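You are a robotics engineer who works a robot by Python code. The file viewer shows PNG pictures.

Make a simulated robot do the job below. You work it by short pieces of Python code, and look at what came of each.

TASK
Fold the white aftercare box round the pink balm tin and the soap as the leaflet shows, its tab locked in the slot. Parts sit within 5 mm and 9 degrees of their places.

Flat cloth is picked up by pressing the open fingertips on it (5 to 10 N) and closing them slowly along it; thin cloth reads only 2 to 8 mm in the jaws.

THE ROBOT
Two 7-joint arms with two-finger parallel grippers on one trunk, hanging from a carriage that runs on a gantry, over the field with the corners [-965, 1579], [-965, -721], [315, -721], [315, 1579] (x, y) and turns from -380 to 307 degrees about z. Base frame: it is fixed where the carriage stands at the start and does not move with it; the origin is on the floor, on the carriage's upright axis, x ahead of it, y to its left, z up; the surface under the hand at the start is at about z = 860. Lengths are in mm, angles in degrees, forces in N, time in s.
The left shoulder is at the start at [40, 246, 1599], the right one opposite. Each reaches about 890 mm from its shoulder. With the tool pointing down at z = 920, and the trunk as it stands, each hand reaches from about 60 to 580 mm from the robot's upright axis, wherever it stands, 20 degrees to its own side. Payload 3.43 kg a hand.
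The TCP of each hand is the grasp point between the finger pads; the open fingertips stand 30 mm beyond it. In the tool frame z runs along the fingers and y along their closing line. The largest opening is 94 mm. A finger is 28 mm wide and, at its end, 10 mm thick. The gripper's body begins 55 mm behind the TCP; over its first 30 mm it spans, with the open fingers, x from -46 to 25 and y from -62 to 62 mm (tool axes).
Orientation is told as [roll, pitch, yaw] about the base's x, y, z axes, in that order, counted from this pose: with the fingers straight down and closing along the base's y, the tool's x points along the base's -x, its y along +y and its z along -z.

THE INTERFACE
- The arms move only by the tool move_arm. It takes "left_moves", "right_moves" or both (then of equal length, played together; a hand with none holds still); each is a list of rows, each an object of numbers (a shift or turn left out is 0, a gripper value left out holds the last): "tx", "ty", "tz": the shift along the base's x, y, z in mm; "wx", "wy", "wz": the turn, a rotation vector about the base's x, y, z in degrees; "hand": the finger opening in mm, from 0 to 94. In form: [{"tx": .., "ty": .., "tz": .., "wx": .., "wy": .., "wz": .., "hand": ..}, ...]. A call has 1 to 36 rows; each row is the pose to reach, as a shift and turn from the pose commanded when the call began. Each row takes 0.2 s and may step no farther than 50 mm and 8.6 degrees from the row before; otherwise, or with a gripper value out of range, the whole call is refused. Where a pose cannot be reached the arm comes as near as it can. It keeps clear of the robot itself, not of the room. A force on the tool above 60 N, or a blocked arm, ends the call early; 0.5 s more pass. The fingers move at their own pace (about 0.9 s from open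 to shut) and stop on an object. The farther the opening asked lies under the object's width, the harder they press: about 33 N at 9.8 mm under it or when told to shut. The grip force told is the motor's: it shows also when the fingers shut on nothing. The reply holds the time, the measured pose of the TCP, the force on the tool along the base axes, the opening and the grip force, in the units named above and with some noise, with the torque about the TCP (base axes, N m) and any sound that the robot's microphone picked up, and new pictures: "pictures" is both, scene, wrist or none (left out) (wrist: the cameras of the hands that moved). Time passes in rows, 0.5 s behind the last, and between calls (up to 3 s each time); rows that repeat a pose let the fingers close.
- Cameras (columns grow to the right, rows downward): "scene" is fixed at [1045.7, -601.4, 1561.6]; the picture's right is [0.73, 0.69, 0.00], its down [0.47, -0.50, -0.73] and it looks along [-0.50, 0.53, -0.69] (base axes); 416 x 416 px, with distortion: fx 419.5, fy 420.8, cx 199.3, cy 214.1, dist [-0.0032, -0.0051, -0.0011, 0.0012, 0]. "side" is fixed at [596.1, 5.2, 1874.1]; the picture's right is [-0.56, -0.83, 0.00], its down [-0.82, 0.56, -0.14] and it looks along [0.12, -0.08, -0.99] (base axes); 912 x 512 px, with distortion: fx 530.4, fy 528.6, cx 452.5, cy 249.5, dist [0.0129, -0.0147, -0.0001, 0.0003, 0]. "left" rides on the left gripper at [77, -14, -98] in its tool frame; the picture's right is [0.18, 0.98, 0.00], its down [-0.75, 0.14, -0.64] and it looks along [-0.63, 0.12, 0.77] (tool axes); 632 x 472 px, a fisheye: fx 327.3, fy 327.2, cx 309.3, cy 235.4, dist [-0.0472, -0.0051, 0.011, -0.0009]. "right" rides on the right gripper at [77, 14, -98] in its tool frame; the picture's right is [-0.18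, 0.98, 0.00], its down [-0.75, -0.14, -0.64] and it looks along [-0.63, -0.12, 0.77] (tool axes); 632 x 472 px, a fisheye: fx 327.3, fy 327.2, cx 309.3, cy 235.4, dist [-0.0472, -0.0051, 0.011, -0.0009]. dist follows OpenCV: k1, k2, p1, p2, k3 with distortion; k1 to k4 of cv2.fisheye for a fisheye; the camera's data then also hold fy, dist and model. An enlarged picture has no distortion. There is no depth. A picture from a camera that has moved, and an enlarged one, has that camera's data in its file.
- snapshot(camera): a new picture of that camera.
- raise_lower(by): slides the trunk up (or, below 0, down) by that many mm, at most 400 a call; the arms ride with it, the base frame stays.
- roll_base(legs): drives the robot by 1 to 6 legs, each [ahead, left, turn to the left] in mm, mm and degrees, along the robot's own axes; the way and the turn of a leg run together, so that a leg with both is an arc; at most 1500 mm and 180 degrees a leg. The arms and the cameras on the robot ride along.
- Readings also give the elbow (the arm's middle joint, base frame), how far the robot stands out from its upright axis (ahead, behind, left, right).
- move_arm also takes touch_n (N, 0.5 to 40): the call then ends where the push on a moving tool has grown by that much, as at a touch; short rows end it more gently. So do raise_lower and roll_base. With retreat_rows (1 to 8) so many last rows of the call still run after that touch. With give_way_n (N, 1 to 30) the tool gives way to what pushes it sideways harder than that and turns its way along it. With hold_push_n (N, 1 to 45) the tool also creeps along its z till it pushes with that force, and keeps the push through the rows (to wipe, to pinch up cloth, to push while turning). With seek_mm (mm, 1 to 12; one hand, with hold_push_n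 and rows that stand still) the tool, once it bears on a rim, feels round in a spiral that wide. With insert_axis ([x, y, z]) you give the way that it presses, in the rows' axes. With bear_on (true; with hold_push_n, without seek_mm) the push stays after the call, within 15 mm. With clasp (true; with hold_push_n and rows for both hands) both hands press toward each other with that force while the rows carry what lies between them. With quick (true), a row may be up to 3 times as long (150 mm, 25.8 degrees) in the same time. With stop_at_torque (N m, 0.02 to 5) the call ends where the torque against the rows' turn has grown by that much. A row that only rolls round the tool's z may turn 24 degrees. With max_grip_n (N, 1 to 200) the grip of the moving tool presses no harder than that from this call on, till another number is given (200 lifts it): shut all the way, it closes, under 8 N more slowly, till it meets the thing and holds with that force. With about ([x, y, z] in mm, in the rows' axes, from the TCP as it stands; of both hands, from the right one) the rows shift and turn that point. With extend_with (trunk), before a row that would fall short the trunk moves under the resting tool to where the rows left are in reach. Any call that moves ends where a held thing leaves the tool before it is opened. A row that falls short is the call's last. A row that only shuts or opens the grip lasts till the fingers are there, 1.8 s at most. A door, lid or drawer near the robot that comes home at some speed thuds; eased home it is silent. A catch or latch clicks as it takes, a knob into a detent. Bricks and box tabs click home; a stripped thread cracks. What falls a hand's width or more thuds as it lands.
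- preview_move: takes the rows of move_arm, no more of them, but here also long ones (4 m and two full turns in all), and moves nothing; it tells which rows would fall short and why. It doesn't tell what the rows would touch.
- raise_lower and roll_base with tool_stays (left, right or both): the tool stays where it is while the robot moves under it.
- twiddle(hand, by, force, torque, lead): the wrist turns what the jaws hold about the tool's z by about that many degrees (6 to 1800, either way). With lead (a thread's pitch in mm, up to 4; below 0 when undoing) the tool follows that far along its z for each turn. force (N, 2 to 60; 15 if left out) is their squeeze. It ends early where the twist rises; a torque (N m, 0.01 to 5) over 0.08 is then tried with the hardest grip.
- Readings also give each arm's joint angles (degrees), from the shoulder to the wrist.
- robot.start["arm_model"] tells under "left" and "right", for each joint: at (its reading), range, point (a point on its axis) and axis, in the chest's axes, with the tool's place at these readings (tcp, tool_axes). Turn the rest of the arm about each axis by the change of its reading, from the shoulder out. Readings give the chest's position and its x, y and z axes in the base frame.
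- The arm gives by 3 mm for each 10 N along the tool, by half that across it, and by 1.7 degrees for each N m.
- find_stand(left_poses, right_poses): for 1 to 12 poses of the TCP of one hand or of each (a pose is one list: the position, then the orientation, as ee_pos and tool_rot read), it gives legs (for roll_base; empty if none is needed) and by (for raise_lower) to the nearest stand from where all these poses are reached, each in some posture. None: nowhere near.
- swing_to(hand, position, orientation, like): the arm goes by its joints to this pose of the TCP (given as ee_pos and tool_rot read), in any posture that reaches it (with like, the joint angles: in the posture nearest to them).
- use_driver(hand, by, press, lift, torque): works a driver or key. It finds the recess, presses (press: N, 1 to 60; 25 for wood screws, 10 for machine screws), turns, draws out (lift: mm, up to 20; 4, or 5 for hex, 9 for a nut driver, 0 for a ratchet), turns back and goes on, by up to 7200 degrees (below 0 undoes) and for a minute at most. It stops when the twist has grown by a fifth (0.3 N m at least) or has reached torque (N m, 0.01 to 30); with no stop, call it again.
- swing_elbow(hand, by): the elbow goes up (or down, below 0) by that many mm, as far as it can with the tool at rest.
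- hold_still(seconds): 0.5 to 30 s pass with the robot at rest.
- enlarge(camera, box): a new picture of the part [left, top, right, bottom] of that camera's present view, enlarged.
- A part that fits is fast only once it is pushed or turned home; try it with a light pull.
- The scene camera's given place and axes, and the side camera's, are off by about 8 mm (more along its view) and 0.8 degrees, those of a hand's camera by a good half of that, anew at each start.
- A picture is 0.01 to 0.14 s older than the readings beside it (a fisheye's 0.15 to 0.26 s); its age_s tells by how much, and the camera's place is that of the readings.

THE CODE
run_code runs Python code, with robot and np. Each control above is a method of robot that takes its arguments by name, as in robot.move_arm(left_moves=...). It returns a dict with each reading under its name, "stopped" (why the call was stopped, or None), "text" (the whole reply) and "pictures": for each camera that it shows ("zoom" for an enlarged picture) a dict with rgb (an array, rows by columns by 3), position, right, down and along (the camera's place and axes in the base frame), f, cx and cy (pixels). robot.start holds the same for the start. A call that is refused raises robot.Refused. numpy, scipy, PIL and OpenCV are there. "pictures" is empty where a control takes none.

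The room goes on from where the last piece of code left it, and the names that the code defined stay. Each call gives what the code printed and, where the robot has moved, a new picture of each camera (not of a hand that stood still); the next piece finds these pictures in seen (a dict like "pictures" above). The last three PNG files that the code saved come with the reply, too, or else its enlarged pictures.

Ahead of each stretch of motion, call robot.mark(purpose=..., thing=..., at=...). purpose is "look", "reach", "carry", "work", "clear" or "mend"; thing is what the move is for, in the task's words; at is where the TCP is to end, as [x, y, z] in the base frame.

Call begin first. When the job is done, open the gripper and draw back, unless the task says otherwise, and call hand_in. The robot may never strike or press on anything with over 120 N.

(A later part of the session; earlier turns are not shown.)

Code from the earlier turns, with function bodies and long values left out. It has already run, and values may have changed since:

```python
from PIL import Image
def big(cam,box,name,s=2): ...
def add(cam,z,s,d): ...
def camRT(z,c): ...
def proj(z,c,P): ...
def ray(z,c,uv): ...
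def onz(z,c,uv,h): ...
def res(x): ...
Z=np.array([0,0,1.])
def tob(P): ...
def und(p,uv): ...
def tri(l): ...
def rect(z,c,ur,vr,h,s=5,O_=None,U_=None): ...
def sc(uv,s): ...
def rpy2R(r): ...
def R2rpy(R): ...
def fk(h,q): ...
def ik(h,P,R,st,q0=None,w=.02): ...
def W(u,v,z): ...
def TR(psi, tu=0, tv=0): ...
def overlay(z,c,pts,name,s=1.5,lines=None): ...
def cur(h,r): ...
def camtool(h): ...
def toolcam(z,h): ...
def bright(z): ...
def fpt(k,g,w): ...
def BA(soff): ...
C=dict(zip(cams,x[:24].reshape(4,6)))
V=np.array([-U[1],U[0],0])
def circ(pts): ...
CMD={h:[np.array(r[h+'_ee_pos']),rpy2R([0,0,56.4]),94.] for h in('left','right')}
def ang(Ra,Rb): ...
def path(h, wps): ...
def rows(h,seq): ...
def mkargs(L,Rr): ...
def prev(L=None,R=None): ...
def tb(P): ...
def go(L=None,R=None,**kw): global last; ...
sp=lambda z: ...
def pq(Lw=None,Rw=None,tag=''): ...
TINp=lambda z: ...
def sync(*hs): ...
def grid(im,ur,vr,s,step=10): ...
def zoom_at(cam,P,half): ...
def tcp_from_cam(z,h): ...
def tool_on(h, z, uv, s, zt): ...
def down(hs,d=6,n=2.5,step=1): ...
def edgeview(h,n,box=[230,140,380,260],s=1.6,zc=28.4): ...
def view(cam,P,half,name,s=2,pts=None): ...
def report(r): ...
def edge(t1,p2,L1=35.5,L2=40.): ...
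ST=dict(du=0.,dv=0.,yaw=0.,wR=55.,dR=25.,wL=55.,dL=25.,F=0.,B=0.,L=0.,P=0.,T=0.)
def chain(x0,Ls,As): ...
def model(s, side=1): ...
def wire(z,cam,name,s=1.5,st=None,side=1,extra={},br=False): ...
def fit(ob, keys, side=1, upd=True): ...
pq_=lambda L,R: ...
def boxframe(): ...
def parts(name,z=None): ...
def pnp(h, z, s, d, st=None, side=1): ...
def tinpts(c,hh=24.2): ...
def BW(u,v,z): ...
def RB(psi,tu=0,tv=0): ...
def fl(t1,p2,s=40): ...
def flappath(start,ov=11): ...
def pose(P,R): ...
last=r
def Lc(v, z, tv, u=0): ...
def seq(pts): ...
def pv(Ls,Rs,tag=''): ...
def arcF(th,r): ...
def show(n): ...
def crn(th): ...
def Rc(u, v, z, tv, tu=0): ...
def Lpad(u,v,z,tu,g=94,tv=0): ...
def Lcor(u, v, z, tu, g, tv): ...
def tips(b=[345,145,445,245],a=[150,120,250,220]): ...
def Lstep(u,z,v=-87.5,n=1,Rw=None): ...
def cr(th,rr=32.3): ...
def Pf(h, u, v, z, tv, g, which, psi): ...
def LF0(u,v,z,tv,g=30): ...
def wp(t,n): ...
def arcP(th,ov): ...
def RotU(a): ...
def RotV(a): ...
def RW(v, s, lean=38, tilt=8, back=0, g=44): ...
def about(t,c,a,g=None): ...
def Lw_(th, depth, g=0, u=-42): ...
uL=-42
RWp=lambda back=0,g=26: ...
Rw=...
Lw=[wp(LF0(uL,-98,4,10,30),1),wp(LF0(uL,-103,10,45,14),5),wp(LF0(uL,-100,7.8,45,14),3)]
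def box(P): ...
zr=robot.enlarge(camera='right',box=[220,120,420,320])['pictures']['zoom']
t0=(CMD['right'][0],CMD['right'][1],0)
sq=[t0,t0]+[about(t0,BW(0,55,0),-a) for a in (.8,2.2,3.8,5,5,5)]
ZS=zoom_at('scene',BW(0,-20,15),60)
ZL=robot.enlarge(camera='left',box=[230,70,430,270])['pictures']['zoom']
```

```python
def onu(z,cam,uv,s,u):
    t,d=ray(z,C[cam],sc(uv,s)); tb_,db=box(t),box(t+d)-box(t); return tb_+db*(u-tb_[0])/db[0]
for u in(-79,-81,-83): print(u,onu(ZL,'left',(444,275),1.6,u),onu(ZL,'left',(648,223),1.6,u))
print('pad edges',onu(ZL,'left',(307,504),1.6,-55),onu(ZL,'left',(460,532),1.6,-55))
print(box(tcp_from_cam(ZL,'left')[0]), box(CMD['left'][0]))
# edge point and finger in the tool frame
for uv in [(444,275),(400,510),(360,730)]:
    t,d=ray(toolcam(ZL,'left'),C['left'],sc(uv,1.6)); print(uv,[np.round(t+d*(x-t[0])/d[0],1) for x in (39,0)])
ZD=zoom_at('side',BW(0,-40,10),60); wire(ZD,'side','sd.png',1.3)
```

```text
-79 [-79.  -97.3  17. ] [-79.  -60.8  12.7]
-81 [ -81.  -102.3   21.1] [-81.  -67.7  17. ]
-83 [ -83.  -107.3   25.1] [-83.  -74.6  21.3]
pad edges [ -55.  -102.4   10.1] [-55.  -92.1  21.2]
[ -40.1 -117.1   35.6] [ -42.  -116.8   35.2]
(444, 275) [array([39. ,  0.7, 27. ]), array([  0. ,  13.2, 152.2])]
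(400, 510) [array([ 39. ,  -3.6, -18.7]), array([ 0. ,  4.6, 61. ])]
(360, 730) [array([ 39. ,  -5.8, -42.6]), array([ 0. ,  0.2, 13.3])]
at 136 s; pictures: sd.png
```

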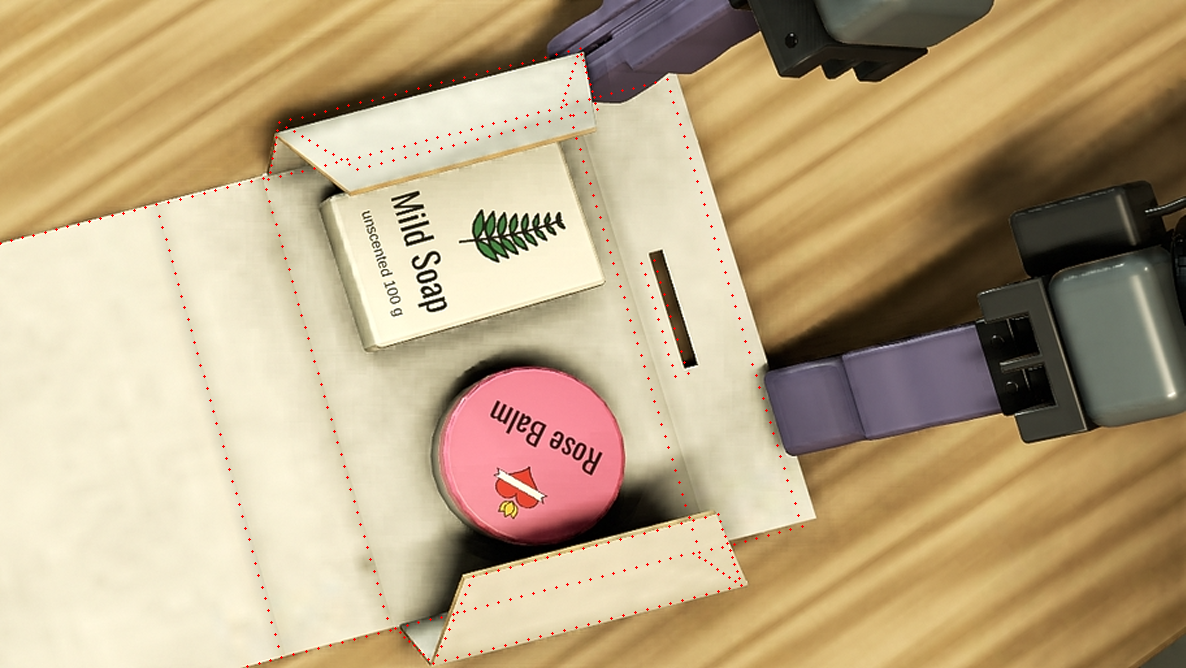

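```python
robot.mark(purpose='reach',thing='front wall of the aftercare box',at=LF0(uL,-83.5,7.8,45,14)[0].tolist())
Lw=[wp(LF0(uL,-90,7.8,45,14),2),wp(LF0(uL,-83.5,7.8,45,14),3),(None,None,None,2)]
sq=[about(t0,BW(0,55,0),-a) for a in (5,5,5.6,6.4,6.9,6.9,6.9)]
r=go(path('left',Lw),sq)
ZL=robot.enlarge(camera='left',box=[240,80,400,240])['pictures']['zoom']; Image.fromarray(bright(ZL)['rgb']).save('wl.png')
ZR=robot.enlarge(camera='right',box=[440,5,600,125])['pictures']['zoom']; Image.fromarray(bright(ZR)['rgb']).save('wr.png')
```

```text
t 137.7 stopped: None
  left box [ -49.  -104.4   35.4] err [ 1.6 -0.   0.1] aerr 0.3 Fmean [0.05, 0.15, 0.29] open 13.7 grip 0.2 q [  41   -4 -138   90    4  -96   44]
  right box [ 83.7 -68.8  56.1] err [ 1.7  1.9 -0.2] aerr 0.1 Fmean [0.22, -0.21, -0.63] open 1.3 grip 23.1 q [-49   0  -1 118 -14 -38  18]
  ['stops so far: 1']
at 138 s; pictures: scene, right, left, side, wl.png, wr.png
```

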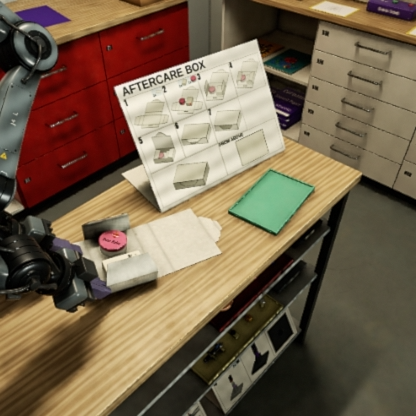

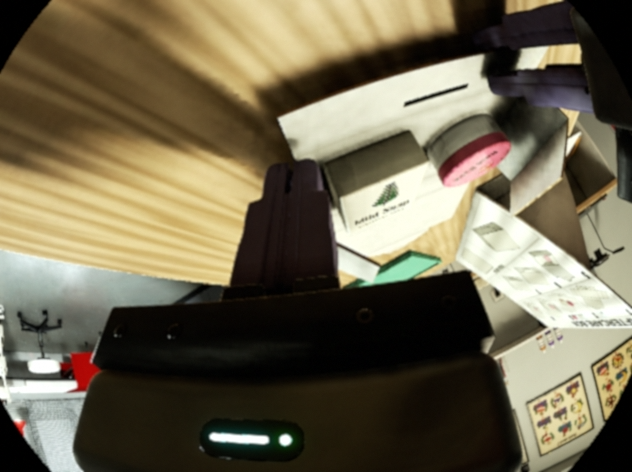

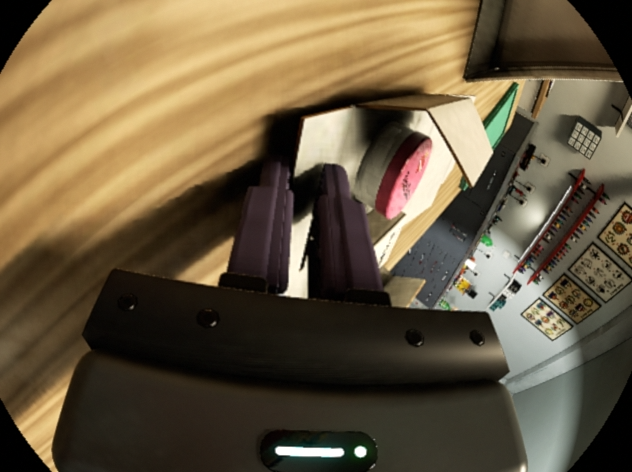

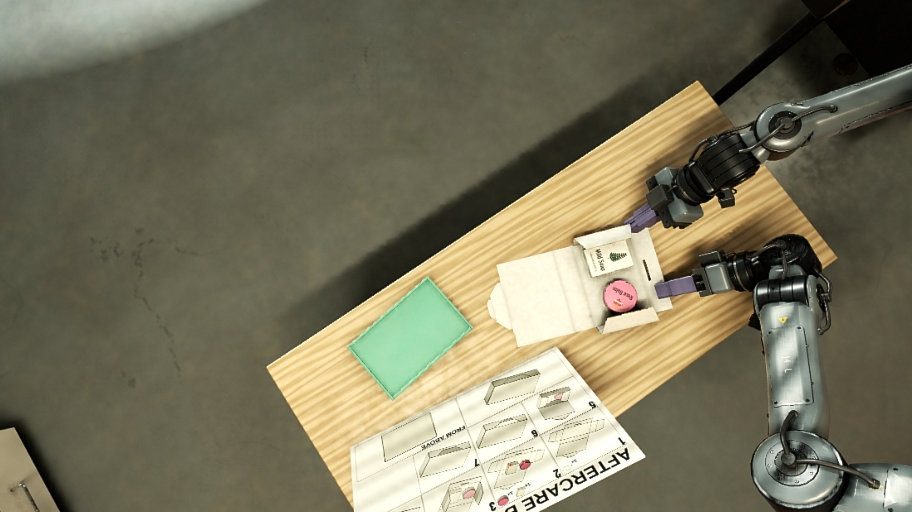

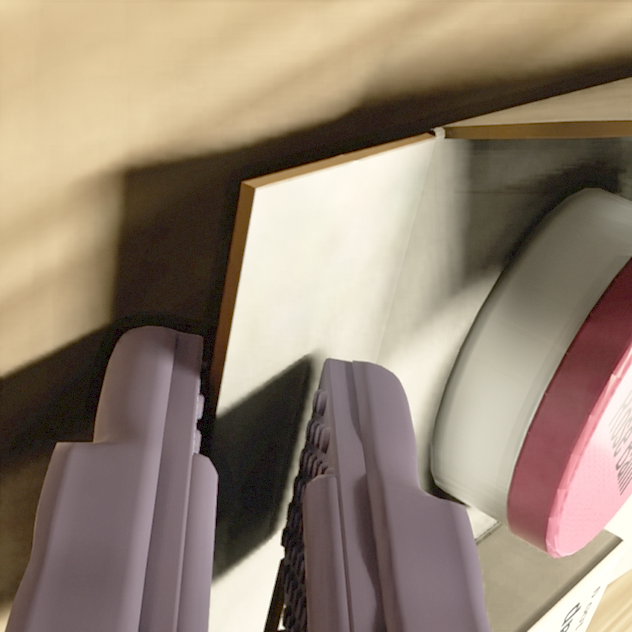

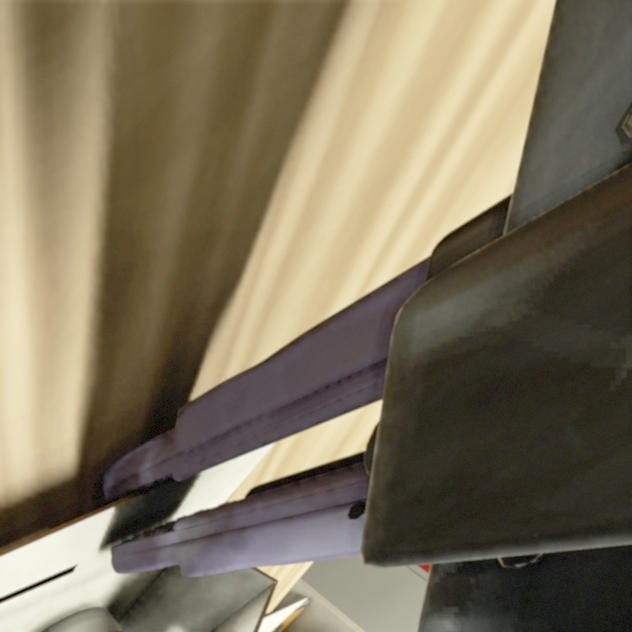

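```python
for x in (35,37,39):
    o=[]
    for uv in [(255,186),(434,135)]:
        t,d=ray(toolcam(ZL,'left'),C['left'],uv); o.append(t+d*(x-t[0])/d[0])
    print(x,np.round(o,1),np.linalg.norm(o[0]-o[1]),np.degrees(np.arctan2(*(o[1]-o[0])[1:])))
for uv in [(203,336),(328,359)]:
    t,d=ray(toolcam(ZL,'left'),C['left'],uv); print(t+d*(14-t[0])/d[0])
# the edge's line: where it passes the finger's near side, assuming it runs along the tool's x
for x in (35,37,39):
    t,d=ray(toolcam(ZL,'left'),C['left'],(255,186)); p=t+d*(x-t[0])/d[0]; print(x,proj(toolcam(ZL,'left'),C['left'],np.array([14,p[1],p[2]]))[0])
```

```text
35 [[35.  -4.9 24.9]
 [35.  18.6 55.7]] 38.77241179845703 37.39821201949745
37 [[37.  -5.3 19.2]
 [37.  17.2 48.5]] 36.9734033031585 37.39821201949745
39 [[39.  -5.6 13.4]
 [39.  15.8 41.4]] 35.17439480785999 37.398212019497436
[14.  -7.7 30.3]
[14.   7.9 29.8]
35 [224.3 360.8]
37 [220.2 383.9]
39 [215.9 408.6]
at 138 s; pictures: none, as the robot has not moved
```

```python
def fork(a,th,lag=40.6,dep=15.4,g=14):
    A,T=np.radians(a),np.radians(th); H=np.array([55-110*np.cos(A),.25+110*np.sin(A)])
    E=H+36.6*np.array([-np.cos(T),np.sin(T)])+.95*np.array([-np.sin(T),-np.cos(T)]); p=np.radians(th+lag)
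    e=E+dep*np.array([np.cos(p),-np.sin(p)]); return LF0(uL,e[0],e[1],90-th-lag,g)
robot.mark(purpose='work',thing='front wall of the aftercare box',at=fork(0,36)[0].tolist())
st_=[(6.9,8.2,38,7.5),(7.3,8.7,40.6,8),(6.2,13,40.6,6.8),(4.6,19,40.6,5.1),(2.8,25,40.6,3.1),(1,31,40.6,1.1),(0,36,40.6,0),(0,36,40.6,0),(0,36,40.6,0)]
Ls=[fork(a,th,lag,13.5 if k==0 else 15.4) for k,(a,th,lag,_) in enumerate(st_)]
Rs=[about(t0,BW(0,55,0),-c) for *_,c in st_]
print(np.round([box(x[0]) for x in [CMD['left']]+Ls],1)); pv(Ls,Rs)
r=go(Ls,Rs)
ZL=robot.enlarge(camera='left',box=[240,70,400,230])['pictures']['zoom']; Image.fromarray(bright(ZL)['rgb']).save('wl.png')
print(r['left_ft_torque'],r['right_ft_torque'])
```

```text
[[ -42.  -100.3   35.2]
 [ -42.   -97.5   35.8]
 [ -42.   -95.2   35.8]
 [ -42.   -93.7   36.7]
 [ -42.   -91.3   37.6]
 [ -42.   -88.4   37.8]
 [ -42.   -85.1   37.7]
 [ -42.   -81.9   38.3]
 [ -42.   -81.9   38.3]
 [ -42.   -81.9   38.3]]
 | every row is in reach
t 139.6 stopped: None
  left box [-48.9 -84.9  36.9] err [ 2.   1.2 -1.4] aerr 0.5 Fmean [-1.17, -1.75, 0.62] open 15.1 grip 4.2 q [ 14  14 -83  96 -18 -82  10]
  right box [ 83.6 -74.8  40.7] err [ 1.5  1.7 -0.2] aerr 0.5 Fmean [0.96, 1.89, 2.0] open 1.3 grip 23.2 q [-51   0  -2 114 -11 -26  14]
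  ['stops so far: 1']
[0.04, 0.03, -0.14] [0.01, 0.0, -0.07]
at 140 s; pictures: scene, right, left, side, wl.png
```

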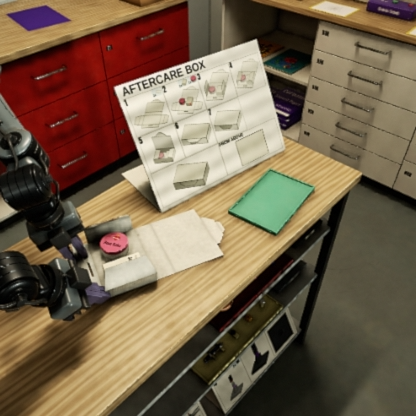

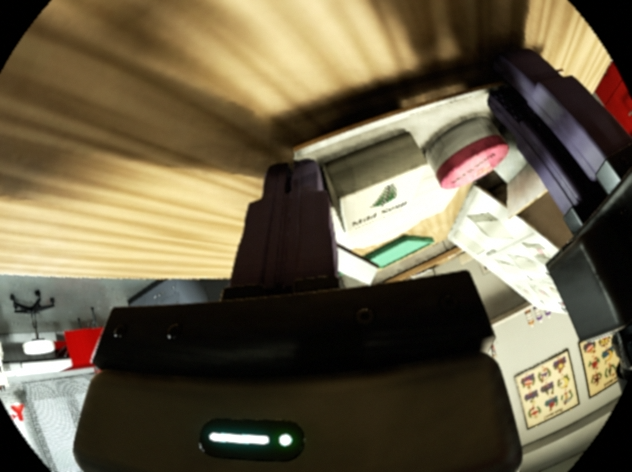

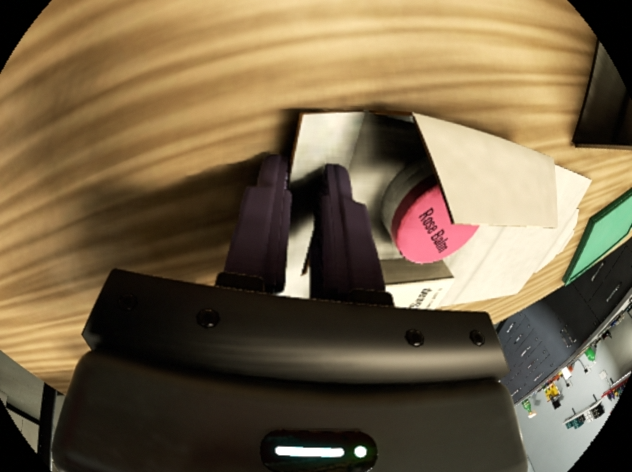

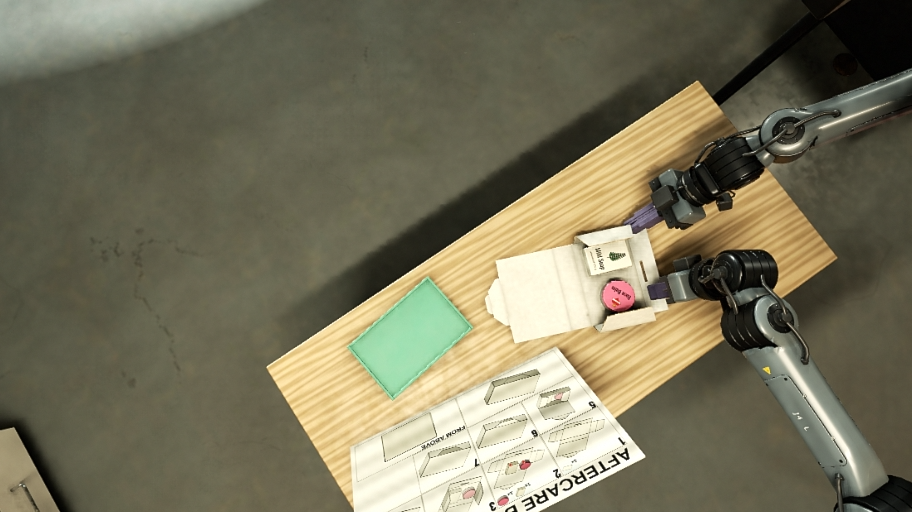

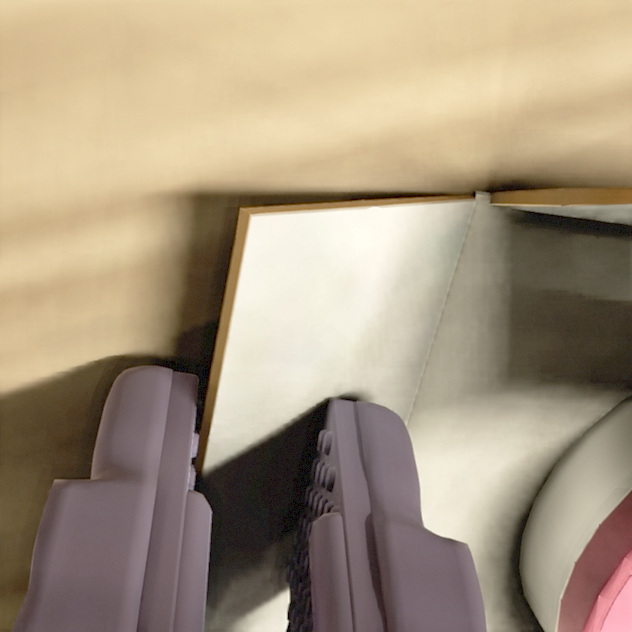

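```python
ZD=zoom_at('side',BW(0,70,0),110); wire(ZD,'side','sd.png',1.5,st=dict(ST,F=30))
for x in (33,35,37):
    o=[]
    for uv in [(250,214),(473,200)]:
        t,d=ray(toolcam(ZL,'left'),C['left'],uv); o.append(t+d*(x-t[0])/d[0])
    print(x,np.round(o,1),np.linalg.norm(o[0]-o[1]),np.degrees(np.arctan2(*(o[1]-o[0])[1:])))
```

```text
33 [[33.  -5.3 35.6]
 [33.  25.3 57.5]] 37.71039174079657 54.419113577530176
35 [[35.  -5.6 29.6]
 [35.  23.7 50.6]] 36.0382463090733 54.419113577530176
37 [[37.  -5.9 23.7]
 [37.  22.  43.6]] 34.36610087735002 54.41911357753019
at 140 s; pictures: sd.png
```

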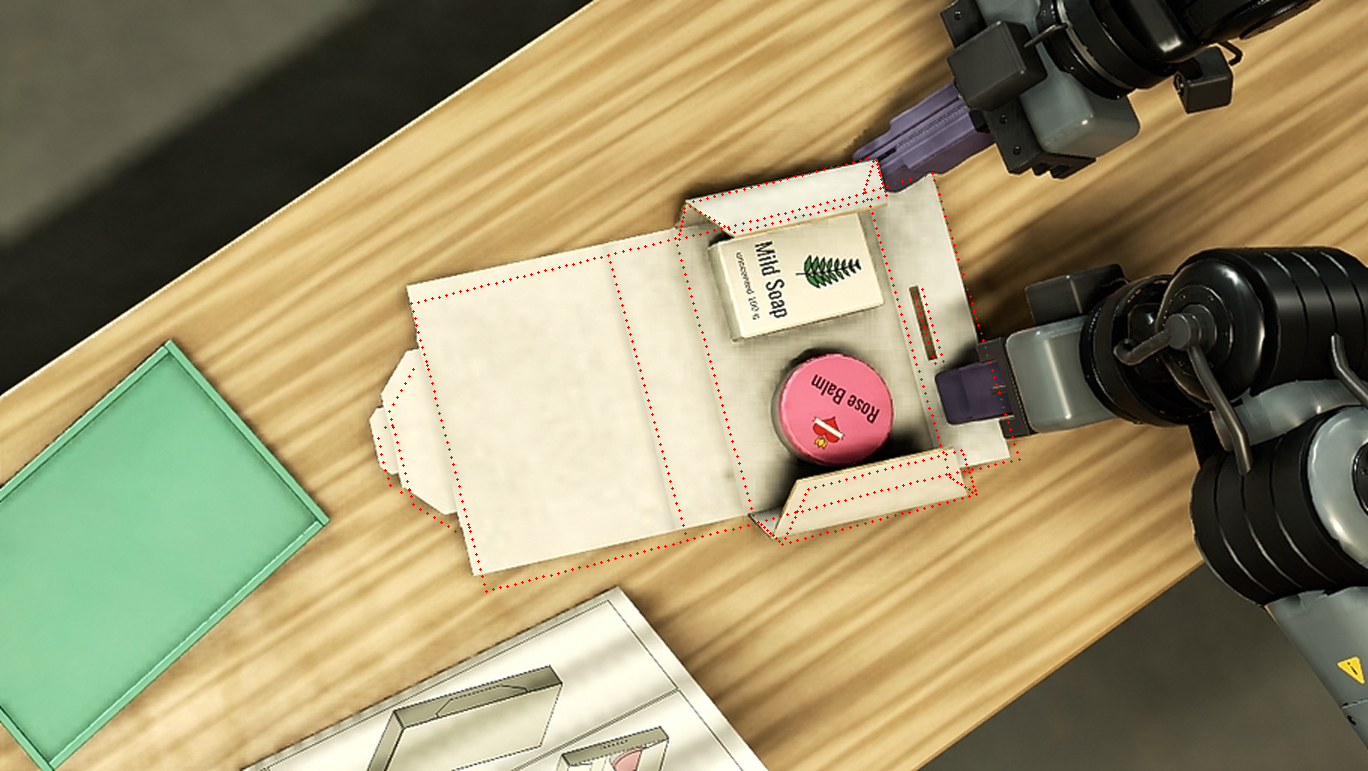

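```python
ST['F']=30
Z3=zoom_at('scene',BW(30,215,0),22)
ZR=robot.enlarge(camera='right',box=[270,40,530,200])['pictures']['zoom']
o=fit([('side',ZD,1.5,{'LR':(407,286),'LL':(473,575),'FR':(934,173),'FL':(1009,458),'SRi':(910,287),'SLi':(928,360),'HL':(750,513)}),('left',ZL,1,{'FL':(250,214),'GL':(473,200)})],['du','dv','yaw','F'],upd=False)
s2=dict(ST,**o); wire(ZL,'left','wl.png',1.5,st=s2,br=True); wire(ZR,'right','wr.png',1.5,st=s2,br=True)
M=model(s2); P,Rt=tcp_from_cam(ZL,'left'); print([np.round(Rt.T@(M[k]-P),1) for k in('FL','FR','GL','GR')])
```

```text
{'du': -6.6, 'dv': -1.5, 'yaw': -0.5, 'F': 24.0} rms mm 0.96
[array([37.8, -6.1, 20.7]), array([-121.9,   -9.5,   18.1]), array([36.9, 23. , 42.8]), array([-122.9,   19.6,   40.2])]
at 140 s; pictures: wl.png, wr.png
```

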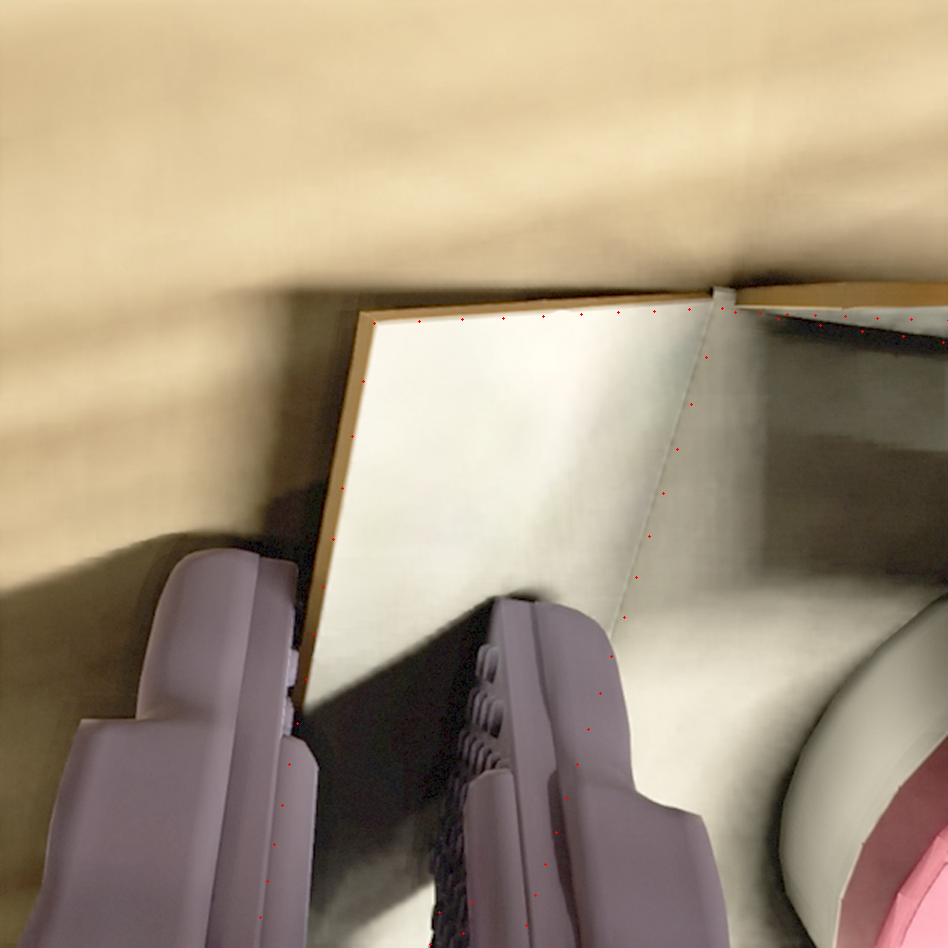

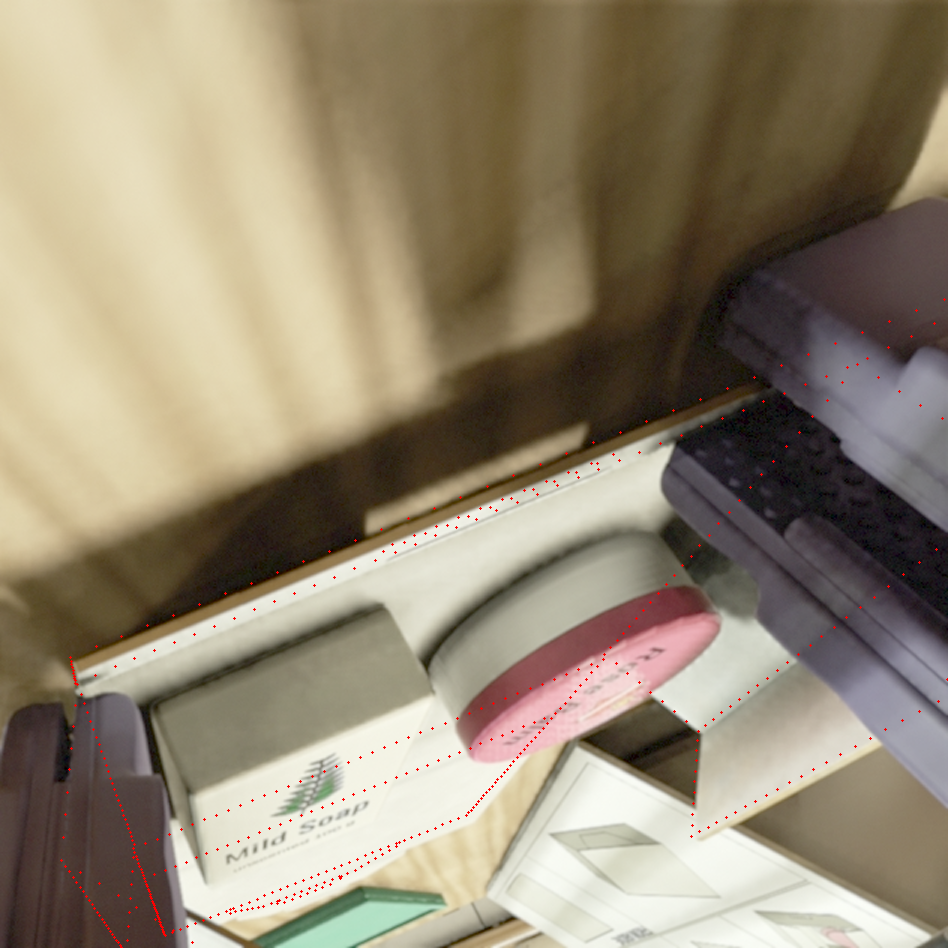

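```python
ST.update(o)
print(box(CMD['left'][0]), box(CMD['left'][0]+30.8*CMD['left'][1][:,2]), box(cur('left',last)[0]))
uL=round(box(CMD['left'][0])[0],1)
def span(th,psi,g,s=18.8):
    T,p=np.radians(th),np.radians(psi); P=np.array([-55-s*np.cos(T)+.95*np.sin(T),.25+s*np.sin(T)+.95*np.cos(T)])
    c=P-max(g/2+.5,.95)*np.array([np.sin(p),np.cos(p)]); R=RB(0,0,90-psi)
    return (BW(uL,c[0],c[1]+.7)-30.8*R[:,2],R)
print(box(span(24,76.6,14,19.6)[0]))
R0=CMD['right']; zt=R0[1][:,2]
Rw=[(None,None,26,3),(R0[0]-35*zt,None,26,2),(BW(135,-85,110),RotV(12)@RB(105,0,27),30,3)]
robot.mark(purpose='clear',thing='right side wall',at=Rw[-1][0].tolist())
pq(None,Rw)
r=go(None,path('right',Rw))
ZL=robot.enlarge(camera='left',box=[240,70,400,230])['pictures']['zoom']; wire(ZL,'left','wl.png',1.2,br=True)
```

```text
[-43.6 -84.9  38.3] [-43.8 -77.8   8.3] [-41.6 -83.7  36.9]
[-43.6 -87.   38. ]
Traceback (most recent call last):
  File "code103", line 10, in <module>
    Rw=[(None,None,26,3),(R0[0]-35*zt,None,26,2),(BW(135,-85,110),RotV(12)@RB(105,0,27),30,3)]
                                                                           ~~^^^^^^^^^^
  File "code49", line 1, in RB
    def RB(psi,tu=0,tv=0): return Rot.from_euler('z',ST['yaw'],degrees=True).as_matrix()@TR(psi,tu,tv)
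                                                                                         ~~^^^^^^^^^^^
  File "code11", line 27, in TR
    return Rot.from_rotvec(np.radians(tv)*U-np.radians(tu)*V).as_matrix()@rpy2R([0,0,YB+psi])
                                                                          ~~~~~^^^^^^^^^^^^^^
  File "code11", line 3, in rpy2R
    def rpy2R(r): return Rot.from_euler('xyz',r,degrees=True).as_matrix()@R0
                         ~~~~~~~~~~~~~~~~~~~~~~~~~~~~~~~~~~~~~~~~~~~~~~~~^~~
ValueError: setting an array element with a sequence. The requested array has an inhomogeneous shape after 1 dimensions. The detected shape was (3,) + inhomogeneous part.
at 140 s; pictures: none, as the robot has not moved
```

```python
R0=np.diag([-1.,1,-1])
print(ang(RB(0,0,13.4),CMD['left'][1]))
Rq=CMD['right']; zt=Rq[1][:,2]
Rw=[(None,None,26,3),(Rq[0]-35*zt,None,26,2),(BW(135,-85,110),RotV(12)@RB(105,0,27),30,3)]
robot.mark(purpose='clear',thing='right side wall',at=Rw[-1][0].tolist())
pq(None,Rw)
r=go(None,path('right',Rw))
ZL=robot.enlarge(camera='left',box=[240,70,400,230])['pictures']['zoom']; wire(ZL,'left','wl.png',1.2,br=True)
```

```text
1.5999999999999983
 | every row is in reach
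t 142.9 stopped: None
  left box [-49.9 -84.2  38.3] err [ 1.   1.8 -0. ] aerr 0.4 F [1.11, -0.1, -0.2] open 15.2 grip 4.3 q [ 14  14 -83  96 -18 -82  11]
  right box [129.3 -86.7 108. ] err [ 1.6  1.  -2. ] aerr 0.3 F [-0.23, -0.52, 0.0] open 30.1 grip 0.0 q [-55  10   3 130 -19 -43  15]
  ['stops so far: 1']
at 143 s; pictures: scene, right, side, wl.png
```

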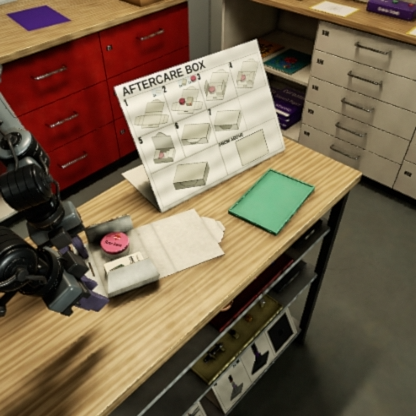

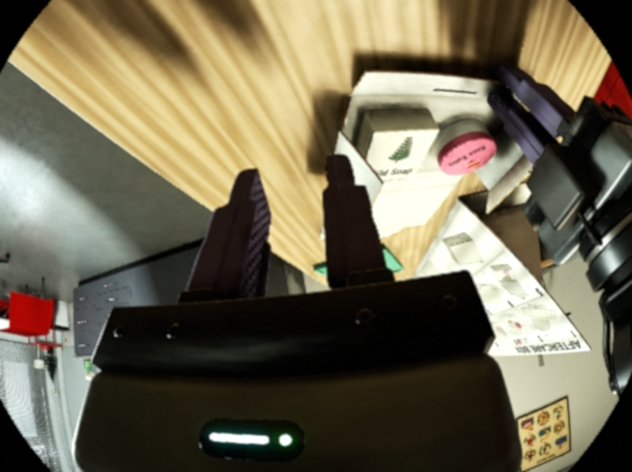

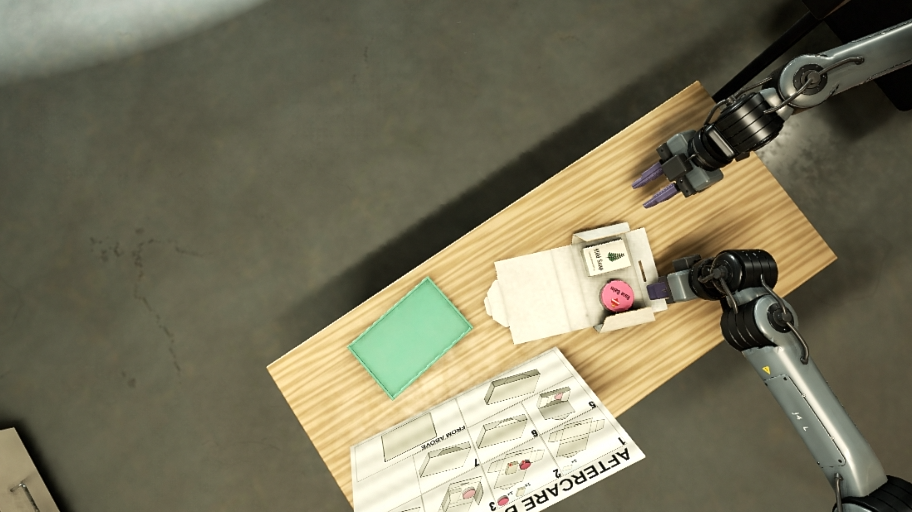

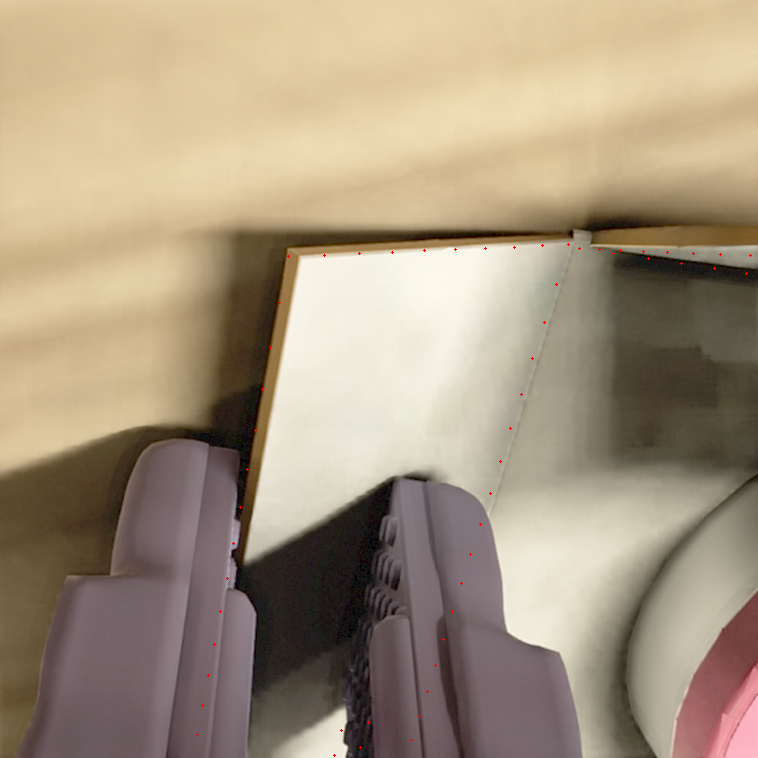

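```python
def sp_(th,psi,g,cmd): p,R=span(th,psi,g,17.5); return (p+1.0*V,R,cmd)
Ls=[sp_(*x) for x in [(30,80,14,10.5),(38,83,13,10.5),(49,85,10.5,7),(56,85,8.7,7),(63.5,85,7,3.5),(70,85,5.2,3.5),(76,85,3.5,0),(81,85,2,0),(86,86,0,0),(93,93,0,0),(100,100,0,0),(106,106,0,0),(106,106,0,0),(99,99,0,0),(91,91,0,0),(83,83,0,0),(83,83,0,0),(83,83,0,0)]]
def RF(v,z,tv,g,u=0,which=1): return (Pf('right',u,v,z,tv,g,which,180),RB(180,0,tv),g)
Rw=[(BW(140,40,135),RotV(7)@RB(135,0,15),36,5),(BW(60,190,100),RotV(2)@RB(168,0,2),36,5),wp(RF(249,8,-2.6,36),5),(None,None,None,3)]
Rs=path('right',Rw)
print([round(ang(a[1],b[1]),1) for a,b in zip([CMD['right']]+Rs,Rs)]); print(np.round([box(x[0]) for x in [CMD['left']]+Ls],1).tolist())
pv(Ls,Rs)
```

```text
[np.float64(6.8), np.float64(6.8), np.float64(6.8), np.float64(6.8), np.float64(6.8), np.float64(7.3), np.float64(7.3), np.float64(7.3), np.float64(7.3), np.float64(7.3), np.float64(2.6), np.float64(2.6), np.float64(2.6), np.float64(2.6), np.float64(2.6), np.float64(0.0), np.float64(0.0), np.float64(0.0)]
[[-43.6, -84.9, 38.3], [-43.6, -81.4, 39.6], [-43.6, -77.9, 42.2], [-43.6, -73.2, 45.0], [-43.6, -70.5, 46.2], [-43.6, -67.6, 47.4], [-43.6, -64.9, 48.1], [-43.6, -62.2, 48.6], [-43.6, -60.0, 48.9], [-43.6, -57.4, 49.1], [-43.6, -51.5, 49.2], [-43.6, -45.6, 48.5], [-43.6, -40.7, 47.4], [-43.6, -40.7, 47.4], [-43.6, -46.4, 48.7], [-43.6, -53.2, 49.2], [-43.6, -59.9, 48.9], [-43.6, -59.9, 48.9], [-43.6, -59.9, 48.9]]
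 | every row is in reach
at 143 s; pictures: scene, side
```

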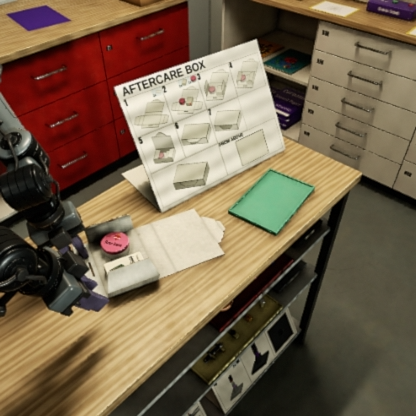

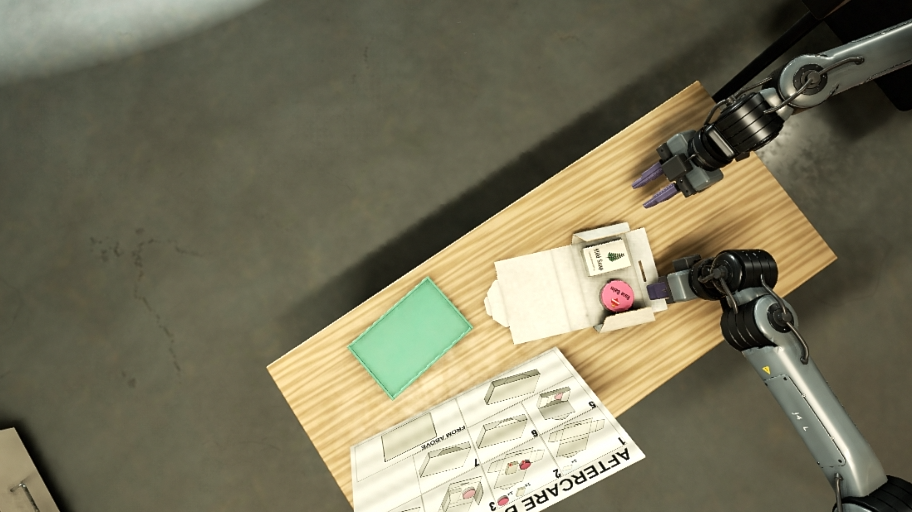

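```python
robot.mark(purpose='work',thing='front wall of the aftercare box',at=Ls[-1][0].tolist())
r=go(Ls,Rs,max_grip_n=25)
ST['F']=83
ZD=zoom_at('side',BW(0,70,0),110); wire(ZD,'side','sd.png',1.5)
ZS=zoom_at('scene',BW(0,-20,15),60); wire(ZS,'scene','sc.png',2)
ZR=robot.enlarge(camera='right',box=[200,90,420,290])['pictures']['zoom']; wire(ZR,'right','wr.png',1.6,br=True)
print(r['left_ft_torque'])
```

```text
t 144.3 stopped: stopped in row 5 (right hand): the arm was blocked; the commanded pose is now the measured one
  left box [-48.7 -73.2  47.7] err [0. 0. 0.] aerr 0.0 F [-2.43, -0.09, 3.2] open 8.3 grip 15.8 q [  3  10 -63  96 -28 -85   0]
  right box [132.9 -12.9 132.5] err [0. 0. 0.] aerr 0.0 F [0.65, -0.28, -0.8] open 36.2 grip 0.1 q [-34  18   5 128 -52 -61  32]
  ['the right forearm leant on something, up to 17 N', 'stops so far: 2']
[0.13, -0.09, 0.0]
at 144 s; pictures: scene, right, left, side, sd.png, sc.png, wr.png
```

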